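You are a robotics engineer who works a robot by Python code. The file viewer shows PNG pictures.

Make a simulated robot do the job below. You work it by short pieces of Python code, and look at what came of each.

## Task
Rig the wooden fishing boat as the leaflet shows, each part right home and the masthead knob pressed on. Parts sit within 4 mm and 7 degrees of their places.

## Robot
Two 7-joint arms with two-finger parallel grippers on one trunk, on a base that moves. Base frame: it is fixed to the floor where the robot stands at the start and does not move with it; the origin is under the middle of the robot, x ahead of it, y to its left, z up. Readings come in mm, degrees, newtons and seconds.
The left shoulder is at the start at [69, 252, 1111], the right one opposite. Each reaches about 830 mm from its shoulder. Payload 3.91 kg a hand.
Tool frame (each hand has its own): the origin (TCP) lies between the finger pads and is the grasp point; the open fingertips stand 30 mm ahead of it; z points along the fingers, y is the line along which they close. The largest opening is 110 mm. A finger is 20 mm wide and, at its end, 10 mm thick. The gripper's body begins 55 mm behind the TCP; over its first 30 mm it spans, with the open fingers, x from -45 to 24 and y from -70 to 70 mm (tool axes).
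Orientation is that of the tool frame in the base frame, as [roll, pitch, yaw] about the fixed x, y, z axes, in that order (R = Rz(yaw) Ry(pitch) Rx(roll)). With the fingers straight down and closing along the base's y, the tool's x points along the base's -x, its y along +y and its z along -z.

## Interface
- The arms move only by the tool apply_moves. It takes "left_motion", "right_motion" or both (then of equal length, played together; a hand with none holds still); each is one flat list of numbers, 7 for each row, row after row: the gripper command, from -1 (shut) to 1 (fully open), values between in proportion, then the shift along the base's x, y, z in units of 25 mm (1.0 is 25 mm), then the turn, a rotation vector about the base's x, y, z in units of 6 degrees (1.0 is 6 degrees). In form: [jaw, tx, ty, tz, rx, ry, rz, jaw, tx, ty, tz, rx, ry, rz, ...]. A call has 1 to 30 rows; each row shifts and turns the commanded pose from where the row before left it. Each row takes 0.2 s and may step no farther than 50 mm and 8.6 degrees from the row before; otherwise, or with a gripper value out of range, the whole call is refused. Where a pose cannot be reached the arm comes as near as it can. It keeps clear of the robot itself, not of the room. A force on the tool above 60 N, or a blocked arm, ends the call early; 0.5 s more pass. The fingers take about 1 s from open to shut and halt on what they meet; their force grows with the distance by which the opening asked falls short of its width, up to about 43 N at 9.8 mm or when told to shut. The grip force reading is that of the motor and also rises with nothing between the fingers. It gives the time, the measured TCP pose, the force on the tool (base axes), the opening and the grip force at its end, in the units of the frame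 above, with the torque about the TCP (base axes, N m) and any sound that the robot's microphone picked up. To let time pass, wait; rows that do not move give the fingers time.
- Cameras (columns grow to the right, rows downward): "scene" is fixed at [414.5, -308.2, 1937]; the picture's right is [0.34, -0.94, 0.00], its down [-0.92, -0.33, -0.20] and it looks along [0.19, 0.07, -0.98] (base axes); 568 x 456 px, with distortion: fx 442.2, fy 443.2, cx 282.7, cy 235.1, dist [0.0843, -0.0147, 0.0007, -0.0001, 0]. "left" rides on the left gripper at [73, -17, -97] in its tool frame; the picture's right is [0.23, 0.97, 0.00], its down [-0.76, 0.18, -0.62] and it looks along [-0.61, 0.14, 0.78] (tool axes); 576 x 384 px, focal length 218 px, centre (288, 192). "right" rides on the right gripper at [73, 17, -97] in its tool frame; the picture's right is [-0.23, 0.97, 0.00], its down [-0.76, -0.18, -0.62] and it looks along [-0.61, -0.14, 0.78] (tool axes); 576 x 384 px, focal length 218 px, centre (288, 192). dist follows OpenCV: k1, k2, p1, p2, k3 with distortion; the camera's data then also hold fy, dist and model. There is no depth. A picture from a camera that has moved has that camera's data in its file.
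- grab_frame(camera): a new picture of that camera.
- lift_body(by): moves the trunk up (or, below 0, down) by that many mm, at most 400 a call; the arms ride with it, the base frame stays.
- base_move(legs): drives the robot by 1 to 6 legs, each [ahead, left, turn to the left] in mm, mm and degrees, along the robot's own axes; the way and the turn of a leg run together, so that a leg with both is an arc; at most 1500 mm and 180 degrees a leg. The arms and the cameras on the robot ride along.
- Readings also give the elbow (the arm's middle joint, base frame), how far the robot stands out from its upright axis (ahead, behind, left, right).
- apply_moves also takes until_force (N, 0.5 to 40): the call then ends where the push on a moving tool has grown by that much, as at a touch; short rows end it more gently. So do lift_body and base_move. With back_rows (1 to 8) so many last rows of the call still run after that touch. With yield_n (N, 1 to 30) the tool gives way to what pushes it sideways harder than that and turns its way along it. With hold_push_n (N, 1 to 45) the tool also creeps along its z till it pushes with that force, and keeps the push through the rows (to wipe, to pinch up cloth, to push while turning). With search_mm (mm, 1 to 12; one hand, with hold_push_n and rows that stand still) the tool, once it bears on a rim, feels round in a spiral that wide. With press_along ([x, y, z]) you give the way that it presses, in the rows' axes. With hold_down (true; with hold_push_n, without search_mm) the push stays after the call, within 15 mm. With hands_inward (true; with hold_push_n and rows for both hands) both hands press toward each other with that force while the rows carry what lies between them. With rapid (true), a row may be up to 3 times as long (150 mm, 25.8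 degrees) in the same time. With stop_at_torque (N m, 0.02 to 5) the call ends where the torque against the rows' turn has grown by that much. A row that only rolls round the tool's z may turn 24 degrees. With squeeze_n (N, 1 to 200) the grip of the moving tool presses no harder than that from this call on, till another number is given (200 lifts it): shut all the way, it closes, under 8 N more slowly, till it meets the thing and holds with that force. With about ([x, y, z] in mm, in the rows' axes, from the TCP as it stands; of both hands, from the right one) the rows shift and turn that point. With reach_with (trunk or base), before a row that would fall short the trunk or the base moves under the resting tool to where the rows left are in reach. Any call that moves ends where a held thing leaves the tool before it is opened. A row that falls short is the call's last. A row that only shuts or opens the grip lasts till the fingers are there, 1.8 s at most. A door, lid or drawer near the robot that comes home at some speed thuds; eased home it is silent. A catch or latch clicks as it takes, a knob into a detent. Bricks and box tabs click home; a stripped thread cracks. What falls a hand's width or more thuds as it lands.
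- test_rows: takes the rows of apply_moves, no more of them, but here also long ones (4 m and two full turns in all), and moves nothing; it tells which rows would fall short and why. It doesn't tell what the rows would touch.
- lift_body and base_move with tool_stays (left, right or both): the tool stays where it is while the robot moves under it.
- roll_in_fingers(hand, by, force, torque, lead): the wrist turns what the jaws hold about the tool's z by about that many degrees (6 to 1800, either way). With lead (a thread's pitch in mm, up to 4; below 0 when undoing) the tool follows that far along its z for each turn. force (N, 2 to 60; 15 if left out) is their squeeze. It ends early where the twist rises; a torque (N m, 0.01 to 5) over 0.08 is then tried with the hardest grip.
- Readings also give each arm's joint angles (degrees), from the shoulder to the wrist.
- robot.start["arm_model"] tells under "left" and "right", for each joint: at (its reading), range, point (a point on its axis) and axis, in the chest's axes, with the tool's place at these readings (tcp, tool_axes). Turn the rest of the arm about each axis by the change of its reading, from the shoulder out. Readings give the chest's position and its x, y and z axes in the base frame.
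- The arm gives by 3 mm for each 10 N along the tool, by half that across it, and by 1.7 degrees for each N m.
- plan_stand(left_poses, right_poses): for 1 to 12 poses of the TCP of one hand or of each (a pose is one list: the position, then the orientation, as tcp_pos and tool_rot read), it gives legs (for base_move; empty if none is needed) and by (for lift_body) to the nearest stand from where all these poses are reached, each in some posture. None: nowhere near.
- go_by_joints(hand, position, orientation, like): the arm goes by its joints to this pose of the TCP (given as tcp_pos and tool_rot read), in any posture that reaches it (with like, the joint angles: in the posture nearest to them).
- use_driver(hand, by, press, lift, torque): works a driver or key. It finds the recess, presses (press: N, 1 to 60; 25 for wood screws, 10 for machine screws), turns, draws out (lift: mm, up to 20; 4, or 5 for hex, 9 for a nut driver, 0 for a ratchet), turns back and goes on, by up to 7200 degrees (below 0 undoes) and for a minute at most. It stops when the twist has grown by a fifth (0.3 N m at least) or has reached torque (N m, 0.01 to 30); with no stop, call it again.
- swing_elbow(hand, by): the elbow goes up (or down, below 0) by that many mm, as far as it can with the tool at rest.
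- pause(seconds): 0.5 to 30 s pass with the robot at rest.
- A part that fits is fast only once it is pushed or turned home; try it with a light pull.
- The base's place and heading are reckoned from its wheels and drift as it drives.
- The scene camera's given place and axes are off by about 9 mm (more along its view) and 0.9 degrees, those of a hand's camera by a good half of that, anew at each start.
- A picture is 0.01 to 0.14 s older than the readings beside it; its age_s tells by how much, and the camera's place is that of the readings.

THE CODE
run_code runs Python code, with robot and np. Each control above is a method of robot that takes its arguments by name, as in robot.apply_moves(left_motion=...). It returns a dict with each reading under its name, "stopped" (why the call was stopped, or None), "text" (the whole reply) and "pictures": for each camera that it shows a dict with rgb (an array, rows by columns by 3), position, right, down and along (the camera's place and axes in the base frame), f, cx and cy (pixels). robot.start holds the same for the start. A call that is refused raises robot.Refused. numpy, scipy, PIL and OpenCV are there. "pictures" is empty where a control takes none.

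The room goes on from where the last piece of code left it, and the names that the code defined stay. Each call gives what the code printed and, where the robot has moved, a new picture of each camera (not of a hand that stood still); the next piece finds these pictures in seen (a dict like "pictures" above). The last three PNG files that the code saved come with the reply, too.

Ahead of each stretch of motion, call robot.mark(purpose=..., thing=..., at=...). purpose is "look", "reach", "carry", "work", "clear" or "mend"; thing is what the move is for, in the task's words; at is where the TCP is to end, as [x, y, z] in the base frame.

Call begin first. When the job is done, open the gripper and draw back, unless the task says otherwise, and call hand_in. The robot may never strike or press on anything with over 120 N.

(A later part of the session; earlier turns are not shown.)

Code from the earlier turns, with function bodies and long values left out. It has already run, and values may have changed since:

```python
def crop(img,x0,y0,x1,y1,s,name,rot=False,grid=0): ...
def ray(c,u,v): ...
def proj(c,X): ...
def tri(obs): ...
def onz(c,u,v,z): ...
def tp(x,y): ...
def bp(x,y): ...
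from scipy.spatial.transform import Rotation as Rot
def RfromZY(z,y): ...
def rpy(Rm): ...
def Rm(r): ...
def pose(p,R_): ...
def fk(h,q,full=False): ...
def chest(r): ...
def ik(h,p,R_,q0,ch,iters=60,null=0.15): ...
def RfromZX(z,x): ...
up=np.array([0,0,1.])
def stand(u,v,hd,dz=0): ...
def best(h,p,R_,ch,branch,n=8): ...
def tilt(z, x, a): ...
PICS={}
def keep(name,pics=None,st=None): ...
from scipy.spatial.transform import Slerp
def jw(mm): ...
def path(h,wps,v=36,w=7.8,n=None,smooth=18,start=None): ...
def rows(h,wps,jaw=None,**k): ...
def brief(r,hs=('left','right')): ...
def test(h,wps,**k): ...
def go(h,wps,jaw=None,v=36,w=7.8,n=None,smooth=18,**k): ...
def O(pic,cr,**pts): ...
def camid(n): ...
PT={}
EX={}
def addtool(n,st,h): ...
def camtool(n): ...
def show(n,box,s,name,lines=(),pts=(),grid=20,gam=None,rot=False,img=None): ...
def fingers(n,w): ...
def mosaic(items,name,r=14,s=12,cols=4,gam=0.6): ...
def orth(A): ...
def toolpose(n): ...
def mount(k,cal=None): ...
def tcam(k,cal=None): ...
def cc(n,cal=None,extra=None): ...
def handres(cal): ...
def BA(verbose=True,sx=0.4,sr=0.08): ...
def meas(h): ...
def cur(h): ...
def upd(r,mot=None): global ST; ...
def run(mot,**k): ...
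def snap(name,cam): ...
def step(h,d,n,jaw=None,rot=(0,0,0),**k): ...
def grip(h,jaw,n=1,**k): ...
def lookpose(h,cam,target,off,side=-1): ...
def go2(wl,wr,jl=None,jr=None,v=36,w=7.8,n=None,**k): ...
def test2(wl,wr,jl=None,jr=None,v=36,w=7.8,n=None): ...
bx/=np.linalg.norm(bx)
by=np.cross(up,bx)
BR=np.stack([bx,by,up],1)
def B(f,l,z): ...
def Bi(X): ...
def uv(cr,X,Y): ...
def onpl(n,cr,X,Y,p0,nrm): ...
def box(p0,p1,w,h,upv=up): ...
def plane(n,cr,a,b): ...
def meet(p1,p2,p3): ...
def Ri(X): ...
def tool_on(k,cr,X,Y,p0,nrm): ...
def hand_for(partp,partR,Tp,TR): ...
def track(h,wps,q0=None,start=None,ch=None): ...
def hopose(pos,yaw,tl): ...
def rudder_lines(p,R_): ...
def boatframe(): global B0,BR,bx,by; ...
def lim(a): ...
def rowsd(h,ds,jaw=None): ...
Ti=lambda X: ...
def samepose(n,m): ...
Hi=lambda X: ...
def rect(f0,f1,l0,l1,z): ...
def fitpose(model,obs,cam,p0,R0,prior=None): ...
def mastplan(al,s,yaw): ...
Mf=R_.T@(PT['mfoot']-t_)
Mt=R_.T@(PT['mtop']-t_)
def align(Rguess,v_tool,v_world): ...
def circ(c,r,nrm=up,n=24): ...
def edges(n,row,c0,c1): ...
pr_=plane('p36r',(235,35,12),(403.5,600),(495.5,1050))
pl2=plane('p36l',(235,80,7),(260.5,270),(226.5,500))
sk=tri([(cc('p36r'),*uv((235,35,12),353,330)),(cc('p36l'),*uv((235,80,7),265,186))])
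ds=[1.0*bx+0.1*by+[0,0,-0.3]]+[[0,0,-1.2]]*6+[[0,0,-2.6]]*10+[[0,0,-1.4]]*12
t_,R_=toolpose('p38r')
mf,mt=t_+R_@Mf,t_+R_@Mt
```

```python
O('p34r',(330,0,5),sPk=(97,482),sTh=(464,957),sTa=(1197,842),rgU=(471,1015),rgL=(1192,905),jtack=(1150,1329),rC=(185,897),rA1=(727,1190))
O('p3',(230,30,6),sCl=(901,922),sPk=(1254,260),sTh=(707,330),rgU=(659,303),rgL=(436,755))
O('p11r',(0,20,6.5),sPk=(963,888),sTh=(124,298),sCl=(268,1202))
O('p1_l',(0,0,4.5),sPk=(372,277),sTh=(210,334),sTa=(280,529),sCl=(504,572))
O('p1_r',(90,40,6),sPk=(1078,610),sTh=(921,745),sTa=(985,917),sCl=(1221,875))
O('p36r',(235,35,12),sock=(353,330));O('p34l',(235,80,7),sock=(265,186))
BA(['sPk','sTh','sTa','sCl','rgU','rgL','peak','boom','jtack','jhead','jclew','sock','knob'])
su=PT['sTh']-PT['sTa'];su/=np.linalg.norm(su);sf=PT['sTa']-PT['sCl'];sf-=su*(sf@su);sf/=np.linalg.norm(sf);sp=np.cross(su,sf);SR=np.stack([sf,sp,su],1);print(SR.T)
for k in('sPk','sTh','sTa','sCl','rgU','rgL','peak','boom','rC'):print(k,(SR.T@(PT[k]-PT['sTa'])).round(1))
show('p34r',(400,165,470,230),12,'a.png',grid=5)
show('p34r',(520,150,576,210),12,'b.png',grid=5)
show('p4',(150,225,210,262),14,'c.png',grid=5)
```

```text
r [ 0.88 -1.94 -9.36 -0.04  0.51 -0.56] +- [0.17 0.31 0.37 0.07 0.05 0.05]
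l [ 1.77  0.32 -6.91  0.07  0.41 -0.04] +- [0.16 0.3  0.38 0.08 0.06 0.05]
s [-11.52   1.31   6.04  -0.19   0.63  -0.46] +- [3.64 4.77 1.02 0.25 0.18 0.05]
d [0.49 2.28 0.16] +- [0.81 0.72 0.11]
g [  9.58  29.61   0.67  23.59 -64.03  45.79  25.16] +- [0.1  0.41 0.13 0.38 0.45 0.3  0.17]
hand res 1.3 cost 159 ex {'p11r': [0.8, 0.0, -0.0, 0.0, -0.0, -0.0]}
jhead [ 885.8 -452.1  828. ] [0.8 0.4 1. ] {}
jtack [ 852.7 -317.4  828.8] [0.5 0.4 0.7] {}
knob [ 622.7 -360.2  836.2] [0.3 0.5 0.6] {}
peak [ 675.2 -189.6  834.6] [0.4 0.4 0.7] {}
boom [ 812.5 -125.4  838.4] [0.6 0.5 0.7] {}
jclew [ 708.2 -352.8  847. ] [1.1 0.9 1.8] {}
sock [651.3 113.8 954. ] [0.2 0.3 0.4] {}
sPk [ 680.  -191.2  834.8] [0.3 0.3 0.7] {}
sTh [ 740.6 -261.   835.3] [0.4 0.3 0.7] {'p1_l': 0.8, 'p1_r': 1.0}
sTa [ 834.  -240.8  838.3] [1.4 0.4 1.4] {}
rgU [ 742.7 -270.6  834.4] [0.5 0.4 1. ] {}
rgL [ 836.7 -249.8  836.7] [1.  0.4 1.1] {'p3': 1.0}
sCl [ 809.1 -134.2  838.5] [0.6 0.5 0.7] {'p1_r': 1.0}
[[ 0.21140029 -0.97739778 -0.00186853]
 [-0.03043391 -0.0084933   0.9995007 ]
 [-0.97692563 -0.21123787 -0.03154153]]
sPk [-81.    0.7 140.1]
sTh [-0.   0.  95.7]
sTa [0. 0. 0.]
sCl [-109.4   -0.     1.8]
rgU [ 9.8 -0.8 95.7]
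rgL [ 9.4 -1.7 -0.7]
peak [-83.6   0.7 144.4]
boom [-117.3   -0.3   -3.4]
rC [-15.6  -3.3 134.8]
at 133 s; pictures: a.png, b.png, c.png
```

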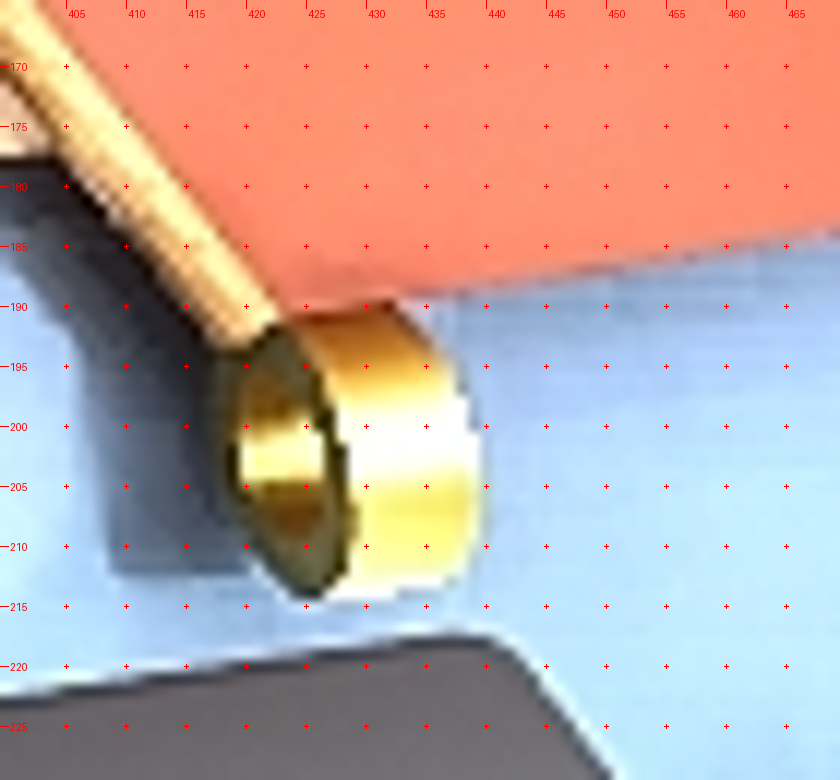

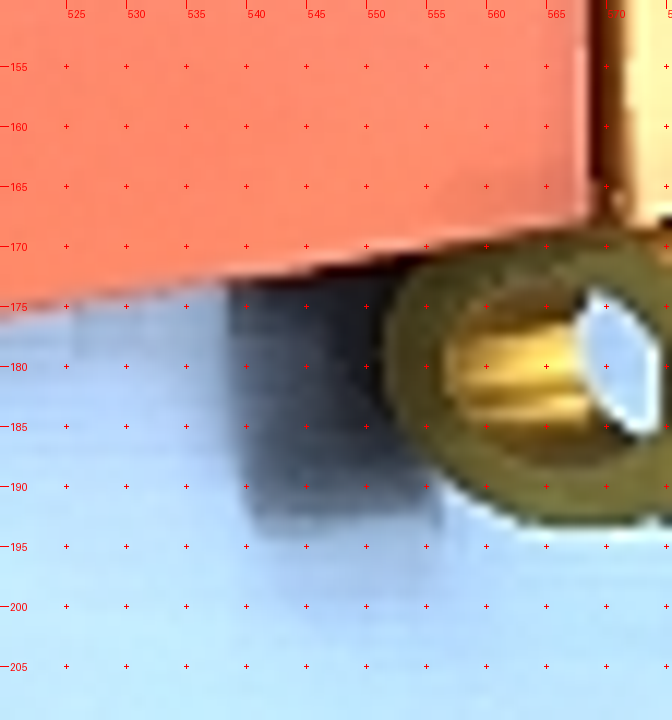

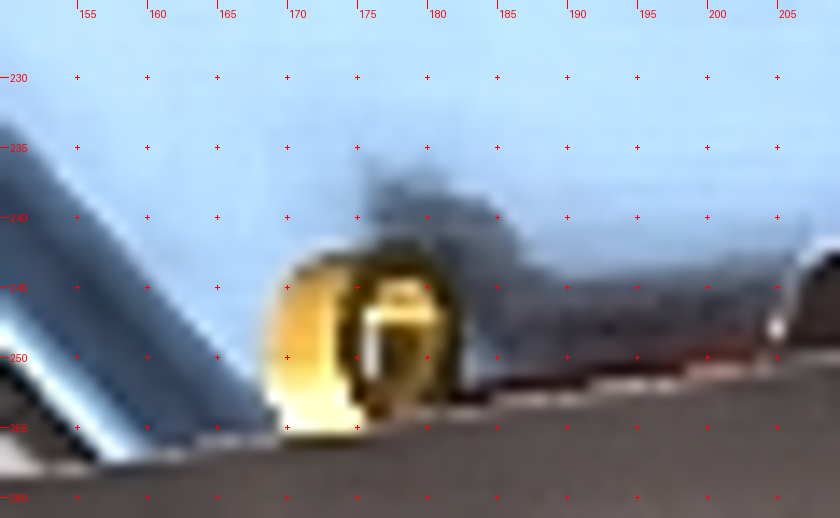

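```python
SO=PT['sTa']-1.2*sp   # tack, mid plane
Rs=RfromZX(-sp,su);gs=SO+SR@[-48.4,0,74];ps0=gs+21.5*sp;print(ps0,(ps0+Rs@[10,0,30])[2])
p,R_=cur('right')
wp=[(p-55*R_[:,2],None),([680,-80,1010],Slerp([0,1],Rot.from_matrix([R_,Rs]))(0.6).as_matrix()),(ps0+[0,10,70],Rs),(ps0+[0,0,45],Rs)]
pp,rr=path('right',wp,v=36);print(np.round(pp[:7]));print(track('right',wp));test('right',wp)
robot.mark(purpose="clear",thing="mast",at=wp[0][0].tolist())
grip('right',jw(34))
robot.mark(purpose="reach",thing="mainsail",at=ps0.tolist())
a=np.array(rows('right',wp,jw(34))).reshape(-1,7);a[5:,0]=1
run({'right':a.ravel().tolist()})
snap('p39r','right');snap('p39l','left');snap('p39s','scene');samepose('p39l','p36l')
def sail_lines(o,R_):
    W=lambda X:np.array(X,float)@R_.T+o
    return [W([[0,1.2,0],[0,1.2,95.7],[-81,1.2,140.1],[-109.6,1.2,1],[0,1.2,0]]),W([[0,0,-3],[-117.3,0,-3]]),W([[0,0,98],[-83.6,0,144.4]])]+[W(circ([9.5,0,z],r)) for z in(0,-8,96,88) for r in(6,9)]
show('p39r',(150,0,420,250),4.5,'a.png',sail_lines(SO,SR)+fingers('p39r',110),grid=20)
show('p39s',(60,100,200,200),8,'c.png',[[B(0,0,954),B(0,0,1145)]],grid=10)
```

```text
[ 750.87182487 -209.30548214  856.36738791] 826.0669517620933
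[[ 6.420e+02  9.700e+01  9.920e+02]
 [ 6.370e+02  8.800e+01  9.980e+02]
 [ 6.260e+02  6.700e+01  1.011e+03]
 [ 6.250e+02  4.300e+01  1.018e+03]
 [ 6.340e+02  2.100e+01  1.017e+03]
 [ 6.440e+02 -1.000e+00  1.016e+03]
 [ 6.540e+02 -2.300e+01  1.014e+03]]
(array([ 88.63702517,  58.71672797, -78.21064987,  88.14751328,
        78.5261525 , -81.62932266,  30.01327901]), 10, np.float64(0.0), array([ 500., -393., 1133.]))
15 rows: every row is in reach
t 133.7 stopped None
right [641.9, 97.1, 992.3] [180.0, 60.4, -119.7] F [0.6, -0.1, 1.0] T [-0.04, 0.03, 0.01] w 33.8 0.0 q [75.5, 48.5, -72.4, 125.3, 33.5, -42.5, 38.9]
>> right joints allow a turn about the tool's z of: [200.0, -300.0]
t 137.1 stopped None
right [752.0, -209.6, 901.6] [179.9, 1.7, -167.7] F [0.5, 0.3, 0.2] T [0.01, 0.0, 0.02] w 109.8 0.1 q [87.3, 58.7, -75.6, 88.1, 77.8, -82.9, 29.4]
>> right joints allow a turn about the tool's z of: [140.0, -200.0]
at 137 s; pictures: scene, right, a.png, c.png
```

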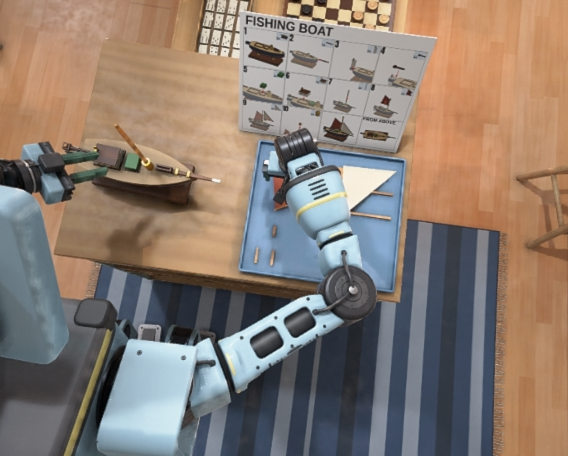

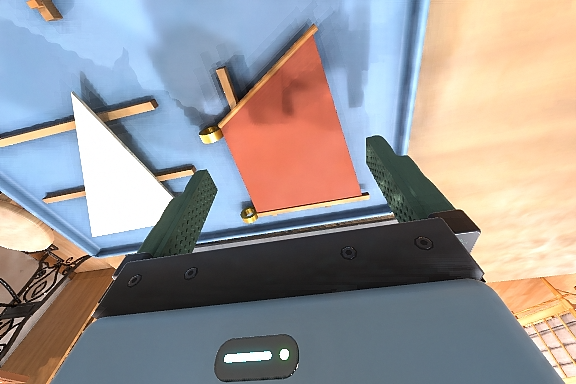

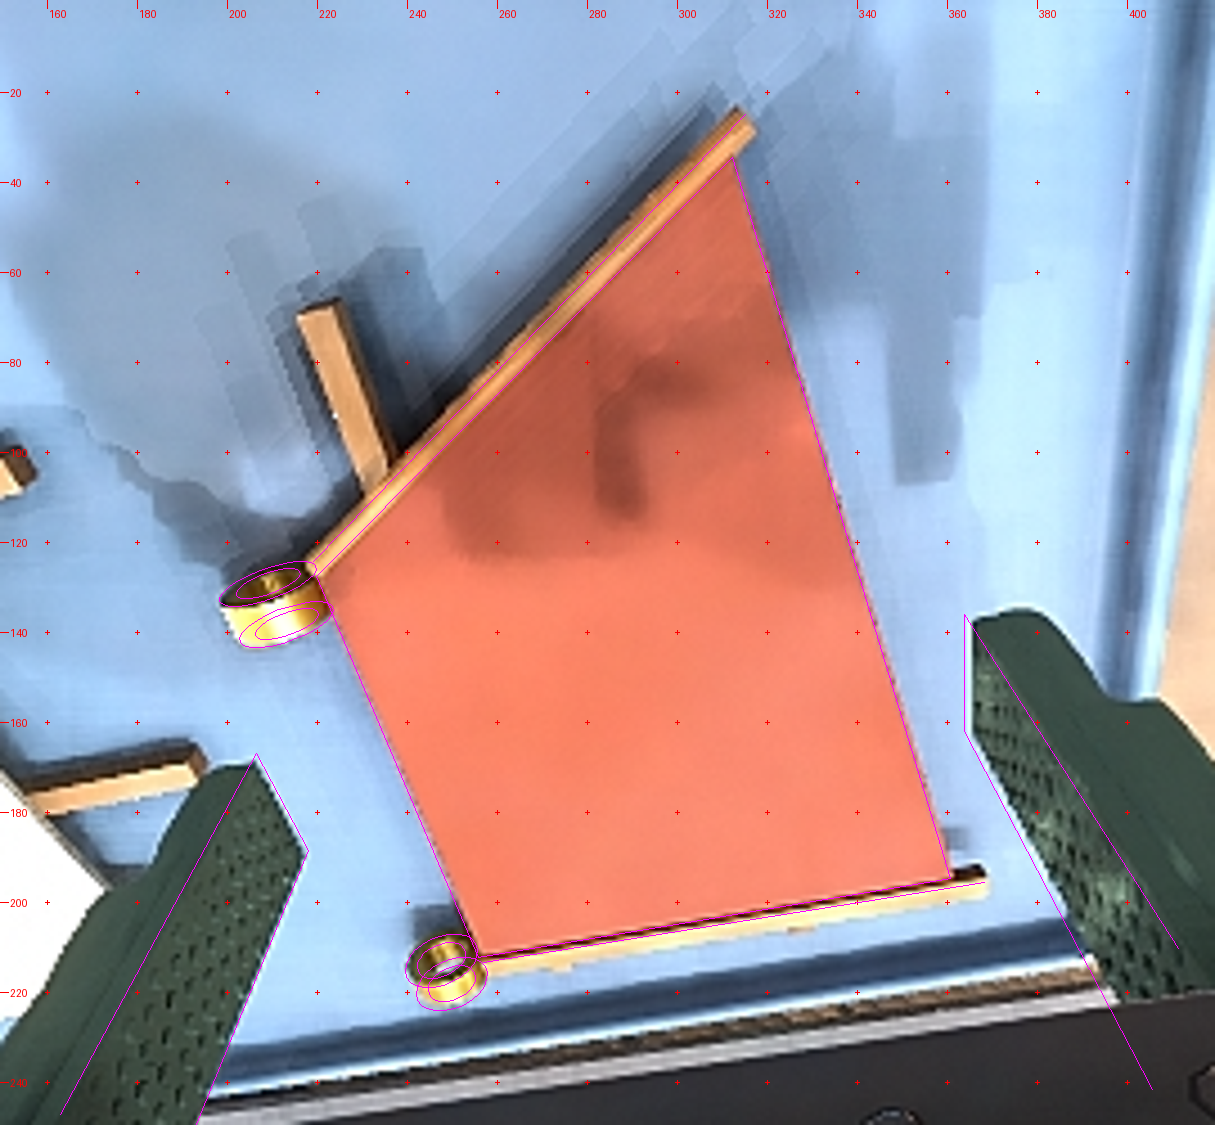

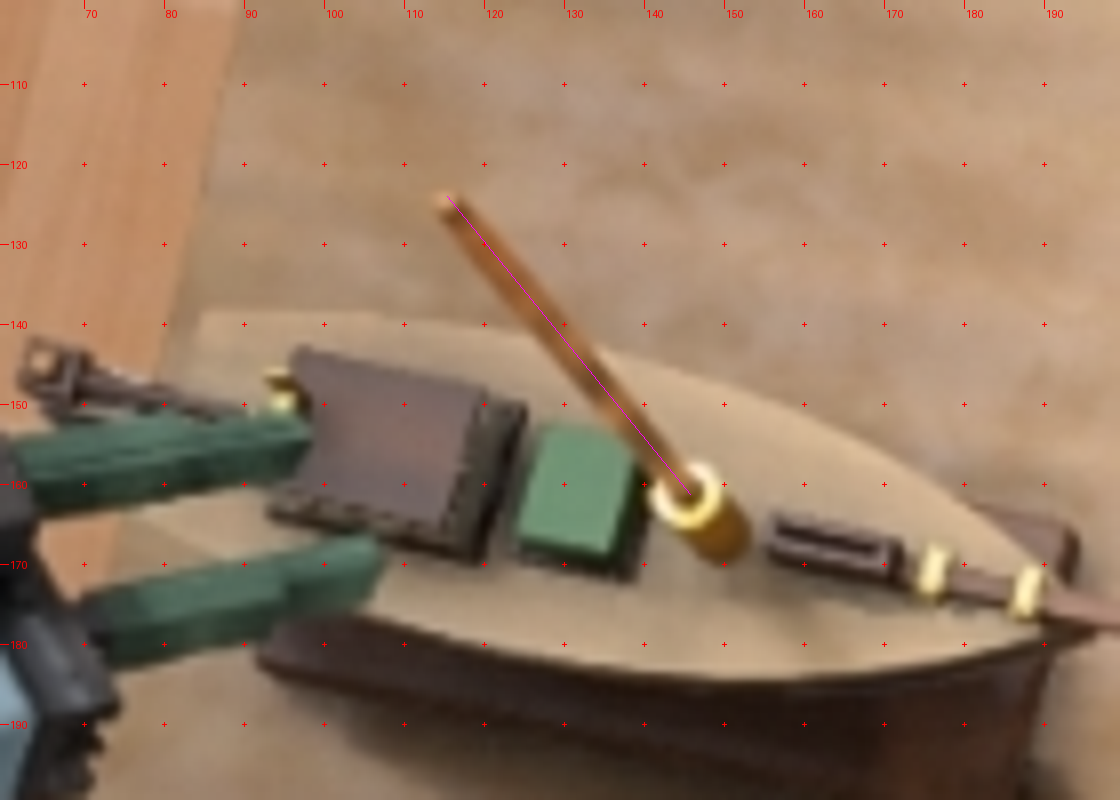

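```python
go('right',[(ps0+[0,0,0.8],Rs)],v=13,until_force=3)
grip('right',-1,squeeze_n=20)
snap('p40r','right')
show('p40r',(130,0,430,260),4.5,'a.png',sail_lines(SO,SR),grid=20)
```

```text
t 139.4 stopped None
right [751.6, -209.5, 856.7] [179.9, 1.8, -167.8] F [-0.6, 0.0, 0.0] T [0.01, -0.02, 0.01] w 109.8 0.0 q [83.0, 56.6, -76.5, 84.7, 75.4, -78.0, 28.6]
>> right joints allow a turn about the tool's z of: [140.0, -200.0]
t 140.8 stopped None
right [751.5, -209.6, 856.8] [180.0, 1.7, -167.6] F [-0.1, -0.5, 0.3] T [-0.02, 0.01, -0.01] w 96.6 21.1 q [83.0, 56.6, -76.4, 84.7, 75.5, -78.0, 28.6]
>> right joints allow a turn about the tool's z of: [140.0, -200.0]
at 141 s; pictures: scene, right, a.png
```

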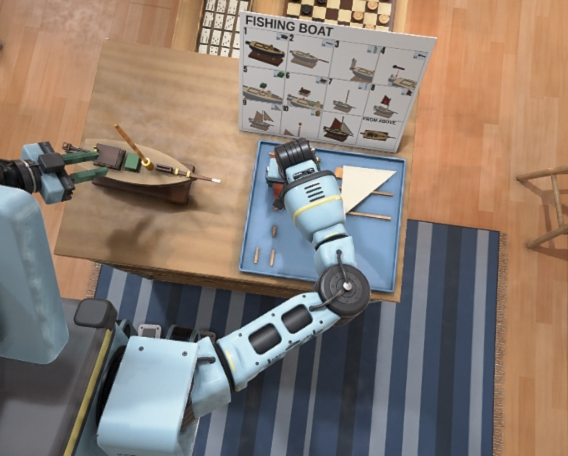

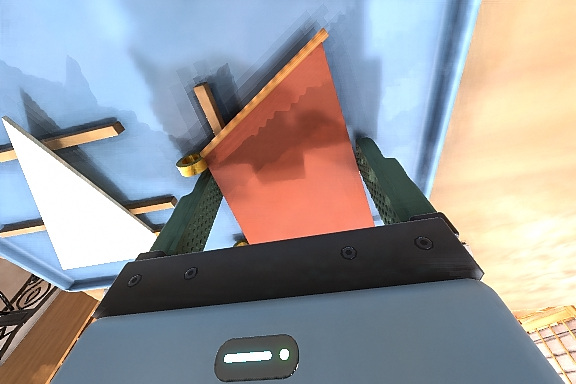

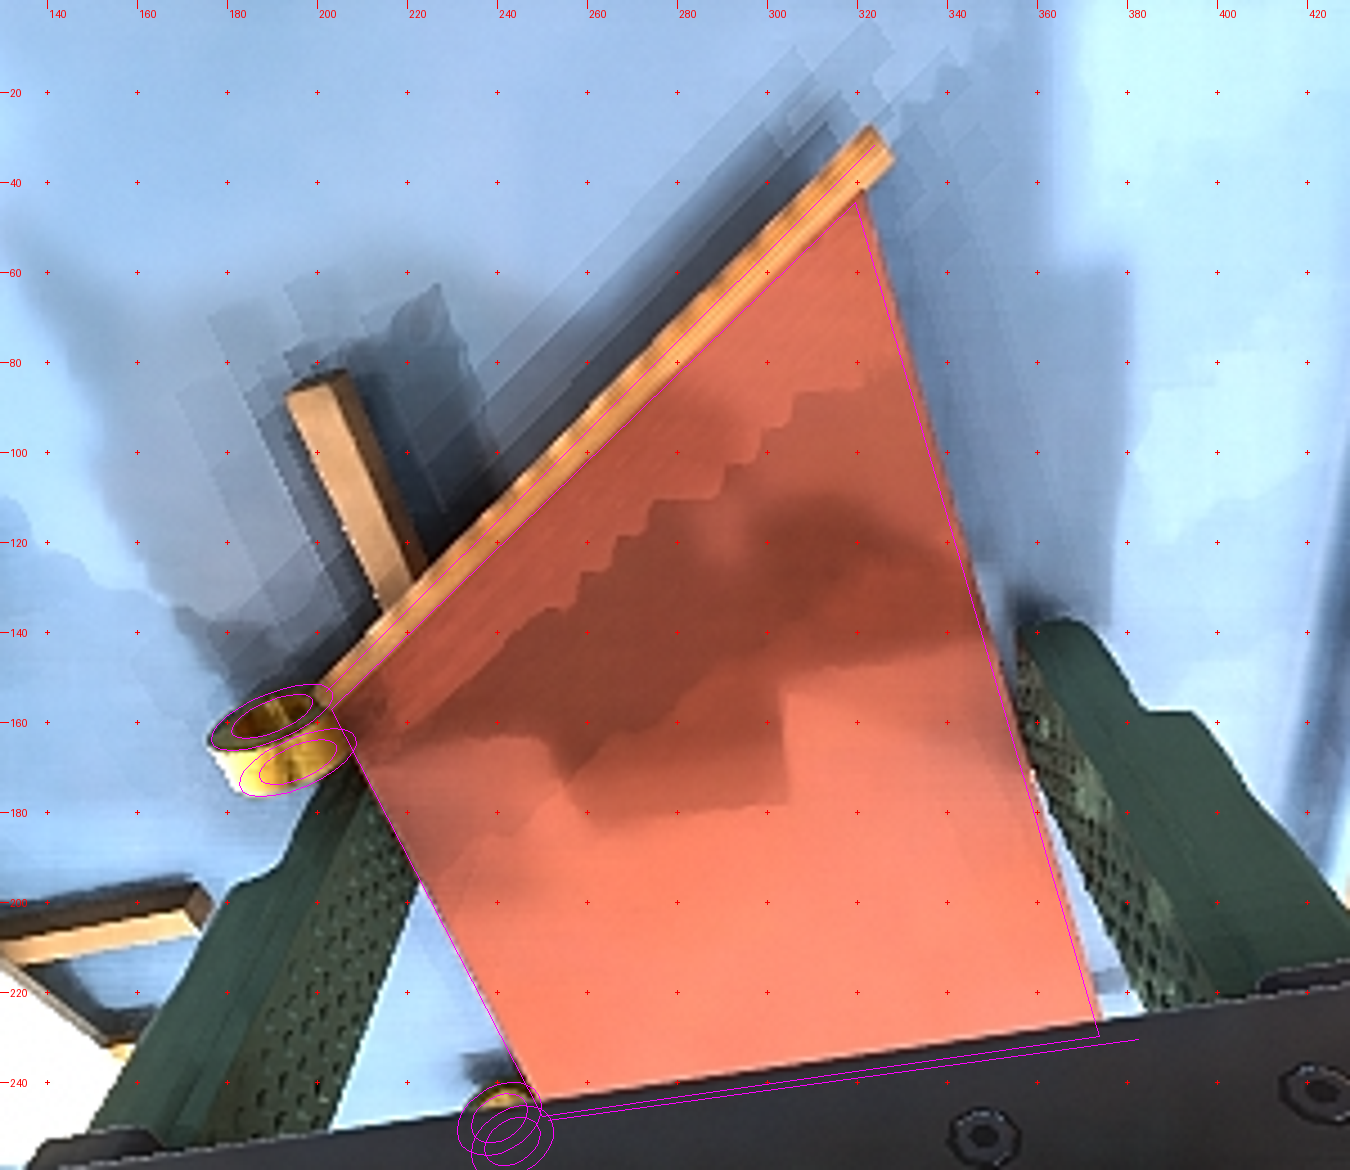

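```python
t_,R_=toolpose('p40r');Ts_p=R_.T@(SO-t_)+[0,0.4,0];Ts_R=R_.T@SR
tau=np.radians(20);zl=np.array([np.cos(tau),0,-np.sin(tau)]);xl=np.array([np.sin(tau),0,np.cos(tau)])
Gs_R=RfromZX(zl,xl);Gs_p=np.array([-102,0,38.])+5*zl
def sailho(c,yaw,pitch,roll=0):
    f=Rm([0,pitch,yaw])@[1,0,0];u=Rm([0,0,yaw])@[0,-1,0];R_=np.stack([f,np.cross(u,f),u],1)
    R_=Rot.from_rotvec(np.radians(roll)*f).as_matrix()@R_
    o=np.array(c,float)-R_@[-48,0,60];return o,R_
def left_for(o,R_): return o+R_@Gs_p,R_@Gs_R
oTop=B(-9.5,0,1145+8+18);fin_top=left_for(oTop,BR);fin_low=left_for(B(-9.5,0,962),BR)
p,R0=cur('right')
for c in([580,-50,1050],[560,-20,1080]):
  for yaw in(-80,-60):
    for pitch in(15,35):
        o,Rs_=sailho(c,yaw,pitch);pr,Rr=hand_for(o,Rs_,Ts_p,Ts_R);pl_,Rl=left_for(o,Rs_)
        a=track('right',[(p+[0,0,80],None),(pr,Rr)]);b=track('left',[(pl_-60*Rl[:,2],Rl),(pl_,Rl)])
        d=track('left',[(fin_top[0]+[-80,-60,10],fin_top[1]),fin_top,fin_low],q0=b[0],start=(pl_,Rl))
        print(c,yaw,pitch,Rs_[:,1].round(1),a[0].round(),a[1:3],b[0].round(),b[1:3],d[0].round(),d[1:3])
```

```text
[580, -50, 1050] -80 15 [ 0.  -0.3  1. ] [107.  61. -74. 128. 102. -87.  71.] (16, np.float64(0.0)) [ 70.  12. -66. 113.  39. -41. 102.] (14, np.float64(0.0)) [ 64.  28. -43.  90. 108. -66. 119.] (13, np.float64(0.0))
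[580, -50, 1050] -80 35 [ 0.1 -0.6  0.8] [ 92.  72. -64. 128. 110. -71.  57.] (16, np.float64(0.0)) [ 90.   9. -73. 111.  48. -58. 107.] (14, np.float64(0.0)) [ 67.  30. -47.  90. 111. -63. 118.] (14, np.float64(0.0))
[580, -50, 1050] -60 15 [ 0.1 -0.2  1. ] [108.  59. -76. 124. 106. -90.  49.] (20, np.float64(0.0)) [ 55.   3. -62. 122.   5. -62. 114.] (10, np.float64(0.0)) [ 62.  25. -38.  90. 103. -70. 121.] (11, np.float64(0.0))
[580, -50, 1050] -60 35 [ 0.3 -0.5  0.8] [ 95.  66. -67. 119. 118. -81.  35.] (25, np.float64(0.0)) [ 82.   2. -71. 117.  25. -81. 125.] (12, np.float64(0.0)) [ 63.  27. -41.  90. 106. -68. 120.] (12, np.float64(0.0))
[560, -20, 1080] -80 15 [ 0.  -0.3  1. ] [113.  55. -75. 129. 105. -88.  79.] (15, np.float64(0.0)) [ 73.  18. -64. 121.  41. -44. 106.] (14, np.float64(0.0)) [ 65.  29. -44.  90. 108. -66. 119.] (13, np.float64(0.0))
[560, -20, 1080] -80 35 [ 0.1 -0.6  0.8] [ 98.  67. -64. 131. 110. -72.  67.] (13, np.float64(0.0)) [ 94.  14. -72. 118.  52. -59. 110.] (14, np.float64(0.0)) [ 67.  31. -49.  90. 112. -62. 118.] (15, np.float64(0.0))
[560, -20, 1080] -60 15 [ 0.1 -0.2  1. ] [113.  54. -76. 126. 110. -90.  57.] (18, np.float64(0.0)) [ 59.   7. -60. 130.   9. -68. 117.] (3, np.float64(0.0)) [ 62.  25. -38.  90. 104. -70. 120.] (11, np.float64(0.0))
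[560, -20, 1080] -60 35 [ 0.3 -0.5  0.8] [ 99.  62. -66. 123. 119. -80.  44.] (21, np.float64(0.0)) [ 87.   6. -69. 125.  31. -84. 129.] (9, np.float64(0.0)) [ 64.  28. -42.  90. 107. -67. 120.] (12, np.float64(0.0))
at 141 s; pictures: none, as the robot has not moved
```

```python
o,Rs_=sailho([580,-50,1050],-78,30);pr,Rr=hand_for(o,Rs_,Ts_p,Ts_R);pl_,Rl=left_for(o,Rs_)
p,R0=cur('right')
wr=[(p+[0,0,70],None),(pr+[50,-45,-10],None),(pr,Rr)]
wr[1]=(wr[1][0],Slerp([0,1],Rot.from_matrix([R0,Rr]))(0.7).as_matrix())
wl=[(cur('left')[0]+[-35,-40,35],None),(pl_-62*Rl[:,2],Rl)]
N=16
pp,rr=path('right',wr,n=N)
for a,b in list(zip(pp,rr.as_matrix()))[::2]:
    oo,RR=a+b@Ts_p,b@Ts_R;print(a.round(),[(oo+RR@x).round().tolist() for x in([-117,0,-3],[-84,0,144],[18,0,0],[18,0,96])])
a=rows('left',wl,jw(30),n=N);b=rows('right',wr,n=N);print(lim(np.reshape(a,(-1,7))),lim(np.reshape(b,(-1,7))))
tr=robot.test_rows(left_motion=a+rowsd('left',[Rl[:,2]*31]*2),right_motion=b+rowsd('right',[[0,0,0]]*2))['text'];print(tr)
```

```text
[ 751. -209.  857.] [[812.0, -127.0, 837.0], [675.0, -190.0, 832.0], [837.0, -259.0, 837.0], [744.0, -279.0, 834.0]]
[ 751. -209.  886.] [[812.0, -127.0, 866.0], [675.0, -190.0, 862.0], [837.0, -259.0, 866.0], [744.0, -279.0, 863.0]]
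[ 744. -204.  931.] [[805.0, -121.0, 912.0], [668.0, -184.0, 906.0], [830.0, -253.0, 909.0], [736.0, -273.0, 906.0]]
[ 716. -182.  962.] [[776.0, -98.0, 949.0], [640.0, -161.0, 942.0], [802.0, -230.0, 935.0], [708.0, -250.0, 933.0]]
[ 686. -159.  993.] [[746.0, -74.0, 985.0], [609.0, -136.0, 976.0], [771.0, -204.0, 960.0], [677.0, -224.0, 958.0]]
[ 656. -136. 1023.] [[715.0, -50.0, 1021.0], [578.0, -112.0, 1010.0], [740.0, -178.0, 985.0], [646.0, -198.0, 984.0]]
[ 625. -112. 1052.] [[685.0, -26.0, 1055.0], [547.0, -87.0, 1042.0], [709.0, -151.0, 1009.0], [615.0, -171.0, 1008.0]]
[ 591.  -82. 1066.] [[651.0, 3.0, 1076.0], [513.0, -56.0, 1061.0], [673.0, -116.0, 1016.0], [579.0, -136.0, 1016.0]]
[ 569.  -63. 1070.] [[629.0, 22.0, 1084.0], [491.0, -37.0, 1068.0], [651.0, -93.0, 1017.0], [557.0, -113.0, 1017.0]]
True True
every row is in reach
at 141 s; pictures: scene
```

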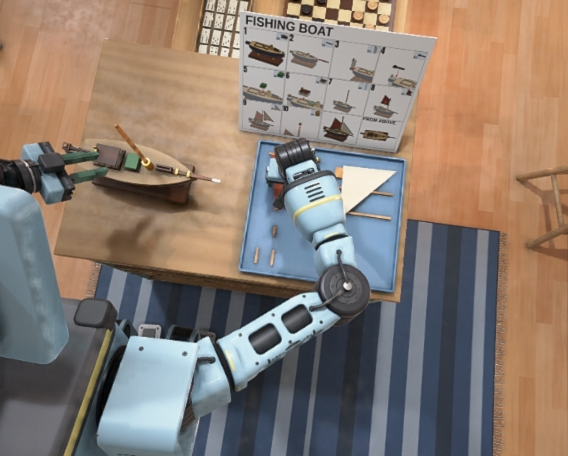

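```python
robot.mark(purpose="carry",thing="mainsail",at=pr.tolist())
run({'left':a,'right':b})
snap('p41r','right');snap('p41l','left')
t_,R_=toolpose('p41r');so,sR=t_+R_@Ts_p,R_@Ts_R
show('p41r',(130,0,500,260),3.6,'a.png',sail_lines(so,sR)+fingers('p41l',30),grid=20)
show('p41l',(200,0,400,240),5,'b.png',sail_lines(so,sR),grid=20)
```

```text
t 144.5 stopped None
left [562.9, 39.7, 1104.1] [-118.6, 10.1, -150.3] F [-0.2, 0.7, -1.1] T [0.0, 0.01, -0.03] w 29.9 0.0 q [95.4, 20.4, -77.5, 123.8, 45.5, -52.3, 120.4]
right [567.1, -63.7, 1067.9] [150.0, 0.1, -167.7] F [0.6, -0.2, 0.2] T [0.03, 0.02, 0.04] w 96.6 20.9 q [91.4, 68.2, -62.2, 128.1, 106.6, -76.6, 59.1]
>> left joints allow a turn about the tool's z of: [290.0, -100.0]
>> right joints allow a turn about the tool's z of: [110.0, -230.0]
at 144 s; pictures: scene, right, left, a.png, b.png
```

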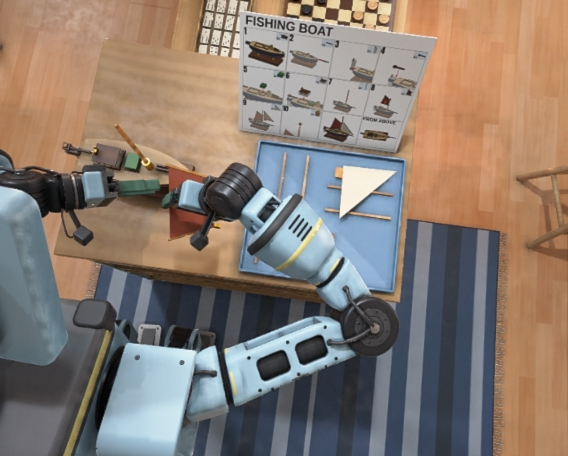

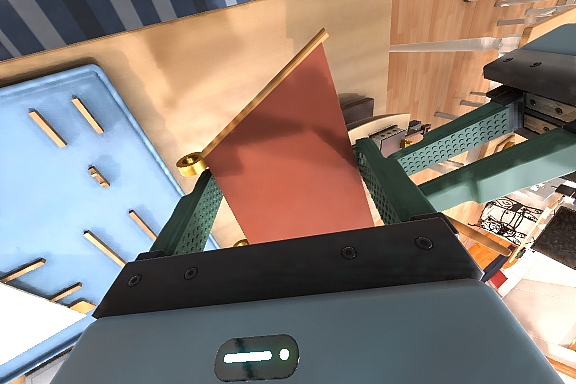

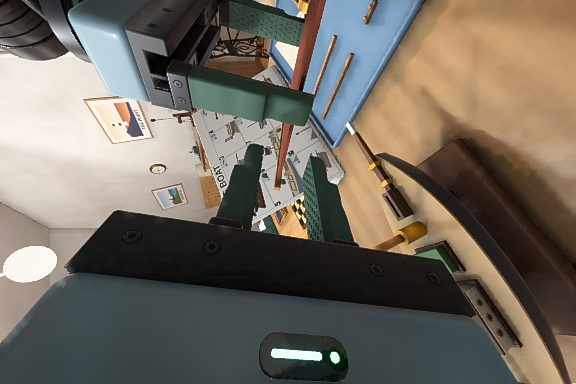

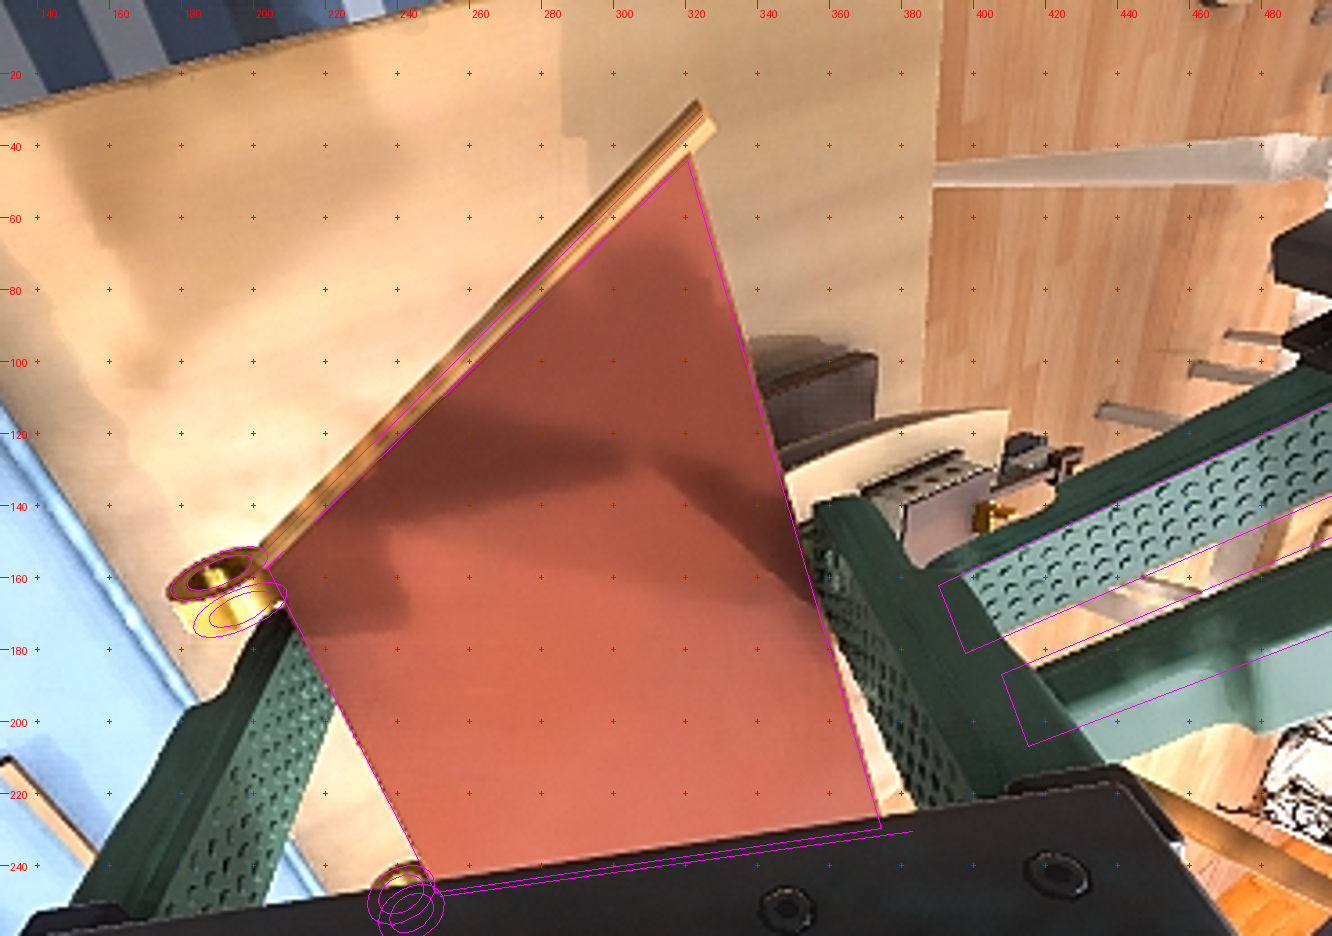

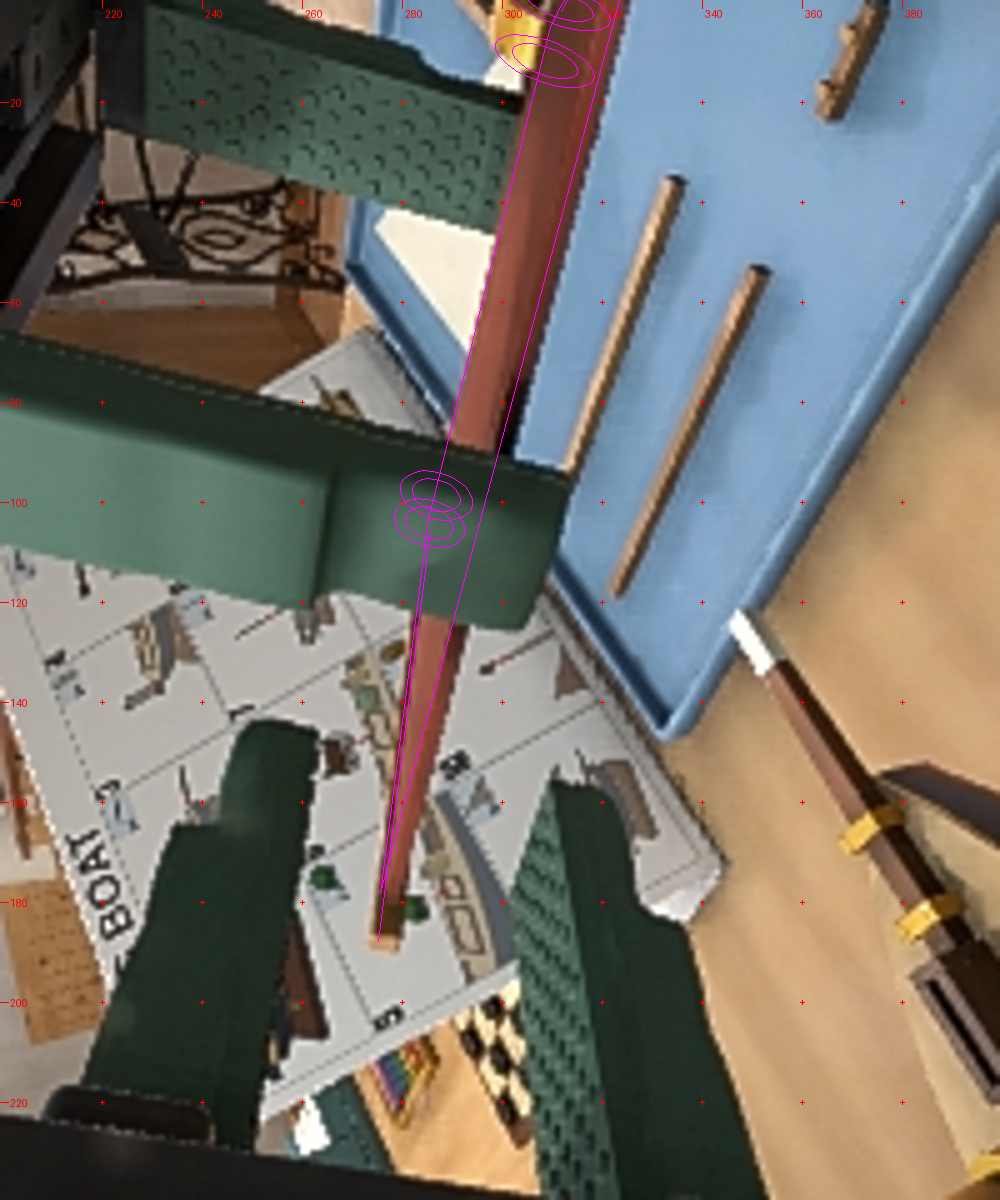

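```python
so=so-0.7*sR[:,1];pl_,Rl=left_for(so,sR);tl_,Rl_=toolpose('p41l');print(Rl_.T@(pl_-tl_),Rot.from_matrix(Rl_.T@Rl).as_rotvec(degrees=True))
pc,Rc_=cur('left');robot.mark(purpose="reach",thing="mainsail",at=pl_.tolist())
go('left',[(pl_+(pc-tl_),Rl@Rl_.T@Rc_)],v=16,until_force=3)
grip('left',-1,squeeze_n=35)
snap('p42l','left');snap('p42r','right')
t_,R_=toolpose('p42r');so,sR=t_+R_@Ts_p,R_@Ts_R;so=so-0.7*sR[:,1]
tl_,Rl_=toolpose('p42l');Tsl_p,Tsl_R=Rl_.T@(so-tl_),Rl_.T@sR;print(Tsl_p,Tsl_R.round(3))
show('p42r',(130,0,500,260),3.6,'a.png',sail_lines(so,sR)+fingers('p42l',4),grid=20)
```

```text
[ 0.44948116  2.12201382 61.50183045] [-0.04195544  0.20524868 -0.03095958]
t 147.4 stopped None
left [592.3, -2.5, 1073.0] [-118.5, 10.1, -150.6] F [0.4, 0.3, 0.7] T [-0.03, -0.02, 0.0] w 29.9 0.1 q [93.0, 12.6, -80.5, 113.3, 41.4, -49.0, 118.8]
>> left joints allow a turn about the tool's z of: [250.0, -100.0]
t 148.7 stopped None
left [592.4, -2.8, 1073.3] [-118.4, 9.5, -150.4] F [0.9, 0.3, 1.6] T [-0.13, 0.08, -0.01] w 2.0 42.9 q [92.8, 12.6, -80.3, 113.3, 41.6, -48.9, 119.0]
>> left joints allow a turn about the tool's z of: [250.0, -100.0]
[ -1.27158086   0.37567119 104.98639458] [[ 0.338  0.002  0.941]
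 [ 0.002 -1.     0.002]
 [ 0.941  0.001 -0.338]]
at 149 s; pictures: scene, left, a.png
```

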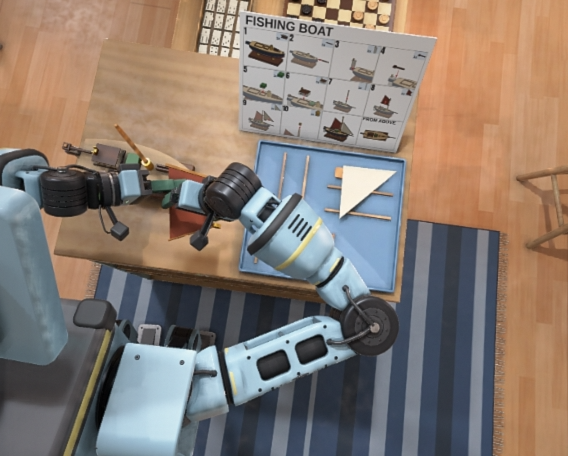

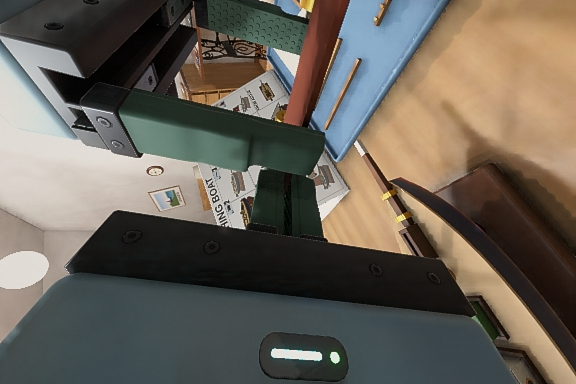

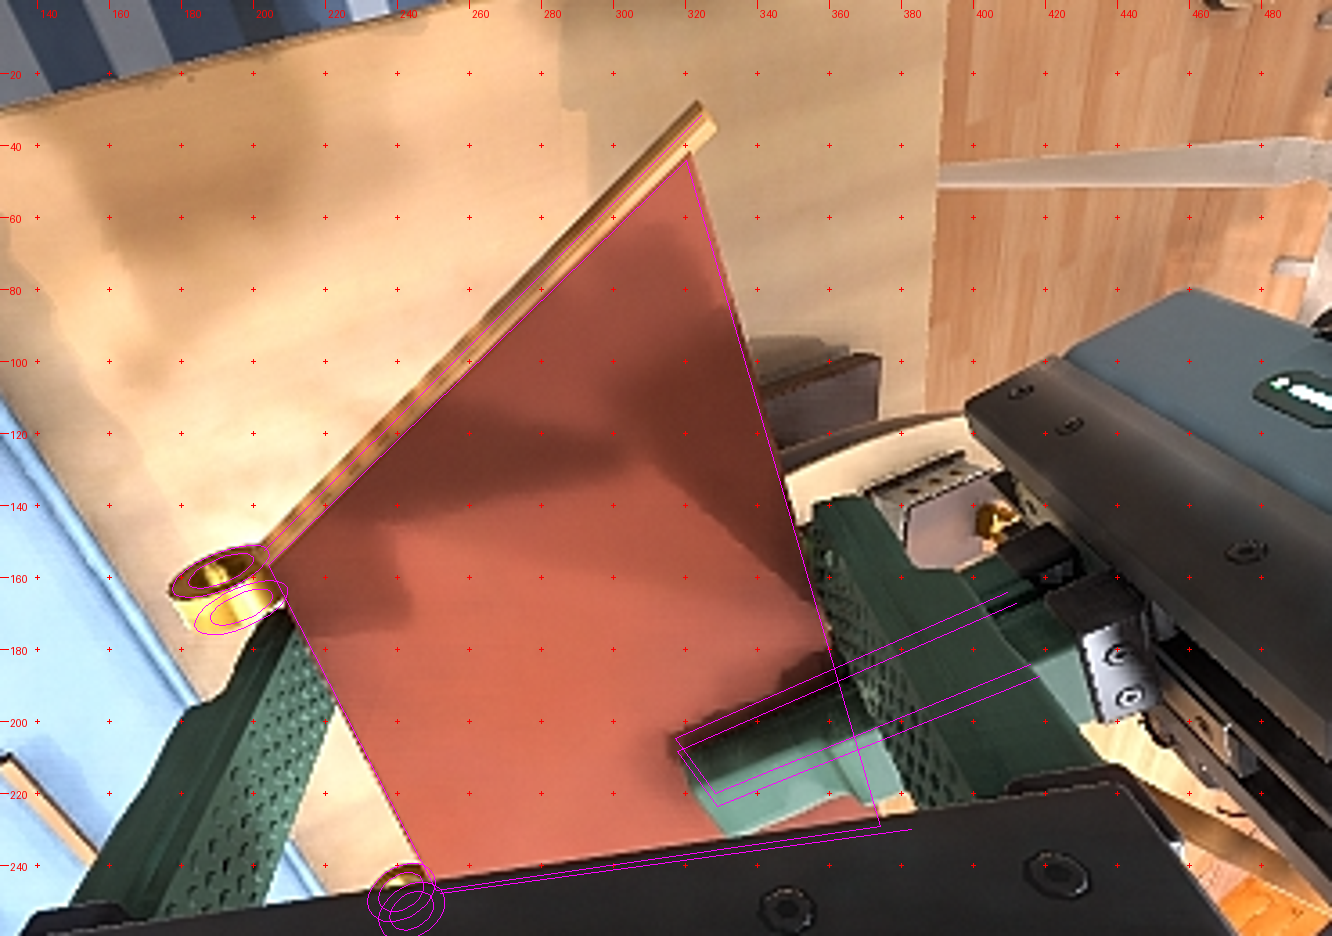

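```python
Tsl_p[1]=0;Tsl_R=RfromZX(Tsl_R[:,2]*[1,0,1],Tsl_R[:,0]*[1,0,1])
MT=B(0,0,1145.2)
oTop=MT+BR@[-9.5,0,8+12];pT,RT=hand_for(oTop,BR,Tsl_p,Tsl_R);print(pT)
def lookpose2(h,cam,target,off,xdir):
    d=np.array(target,float)-cam;d/=np.linalg.norm(d);xv=np.array(xdir,float)-d*(d@xdir);xv/=np.linalg.norm(xv)
    a=np.radians(off);R_=RfromZX(np.cos(a)*d+np.sin(a)*xv,xv);return np.array(cam,float)-R_@mount(h[0])[0],R_
pW,RW=lookpose2('right',np.array([515,-50,1215.]),MT,15,np.array([-0.77,0.64,0]));print(pW,RW[:,2])
p,R0=cur('right');pl0,Rl0=cur('left')
back=p-50*R0[:,2]
Rq=Slerp([0,1],Rot.from_matrix([Rl0,RT]))
wl=[(pl0+[-30,110,50],Rq(0.35).as_matrix()),(pT+[-60,-5,22],RT),(pT+[0,0,14],RT),(pT,RT)]
pp,rr=path('left',wl,smooth=12)
def sailpts(a,b): return np.array([[-117,0,-3],[-84,0,144],[18,0,-8],[18,0,96],[-50,0,-6],[0,0,-8]])@(b@Tsl_R).T+a+b@Tsl_p
for a,b in zip(pp,rr.as_matrix()):
    q=sailpts(a,b);print(a.round(),q[[0,2,3]].round().tolist(),round(min(np.linalg.norm(x-(MT if x[2]>1145 else B(0,0,x[2]))) for x in q)))
print(track('left',wl+[(pT-[0,0,205],RT)]));print(track('right',[(back,None),(pW,RW)]))
```

```text
[ 635.83996104  220.51587527 1201.91674356]
[6.22589824e+02 9.89392906e-01 1.15913019e+03] [ 0.38716943  0.87148205 -0.30102967]
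[ 593.   -3. 1073.] [[629.0, 22.0, 1082.0], [658.0, -92.0, 1015.0], [556.0, -114.0, 1015.0]] 95
[ 591.    6. 1077.] [[626.0, 31.0, 1085.0], [654.0, -83.0, 1018.0], [553.0, -106.0, 1023.0]] 86
[ 585.   28. 1087.] [[620.0, 54.0, 1090.0], [644.0, -63.0, 1026.0], [545.0, -88.0, 1042.0]] 67
[ 578.   54. 1099.] [[612.0, 81.0, 1096.0], [633.0, -39.0, 1036.0], [536.0, -65.0, 1065.0]] 51
[ 571.   79. 1110.] [[604.0, 107.0, 1102.0], [621.0, -15.0, 1047.0], [530.0, -42.0, 1088.0]] 47
[ 565.  104. 1122.] [[596.0, 132.0, 1109.0], [610.0, 7.0, 1058.0], [525.0, -20.0, 1111.0]] 58
[ 565.  120. 1135.] [[593.0, 148.0, 1116.0], [606.0, 21.0, 1071.0], [528.0, -6.0, 1135.0]] 59
[ 566.  133. 1147.] [[591.0, 161.0, 1124.0], [603.0, 32.0, 1084.0], [534.0, 7.0, 1158.0]] 56
[ 568.  147. 1160.] [[589.0, 174.0, 1132.0], [600.0, 43.0, 1099.0], [541.0, 21.0, 1181.0]] 56
[ 569.  160. 1173.] [[587.0, 186.0, 1141.0], [598.0, 54.0, 1113.0], [549.0, 35.0, 1203.0]] 59
[ 571.  174. 1185.] [[584.0, 198.0, 1151.0], [596.0, 66.0, 1129.0], [559.0, 50.0, 1225.0]] 64
[ 573.  188. 1198.] [[580.0, 210.0, 1161.0], [594.0, 77.0, 1145.0], [569.0, 66.0, 1245.0]] 62
[ 574.  201. 1210.] [[577.0, 222.0, 1172.0], [593.0, 88.0, 1161.0], [580.0, 82.0, 1264.0]] 63
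[ 579.  214. 1221.] [[577.0, 232.0, 1182.0], [596.0, 98.0, 1176.0], [595.0, 98.0, 1280.0]] 65
[ 608.  218. 1220.] [[606.0, 237.0, 1180.0], [624.0, 103.0, 1175.0], [624.0, 103.0, 1279.0]] 41
[ 632.  220. 1211.] [[629.0, 239.0, 1171.0], [648.0, 105.0, 1166.0], [648.0, 105.0, 1270.0]] 23
[ 636.  221. 1202.] [[633.0, 239.0, 1162.0], [652.0, 105.0, 1157.0], [652.0, 105.0, 1261.0]] 15
(array([ 67.56212438,  31.50891063, -49.77630884,  89.84385627,
       113.50881586, -61.55594688, 116.56782207]), 22, np.float64(0.0), array([ 332.,  521., 1014.]))
(array([ 83.1406784 ,  72.54452057, -56.62616278, 136.53013901,
        73.11098467, -29.80508138, 112.58826485]), 7, np.float64(0.0), array([ 442., -448., 1158.]))
at 149 s; pictures: none, as the robot has not moved
```

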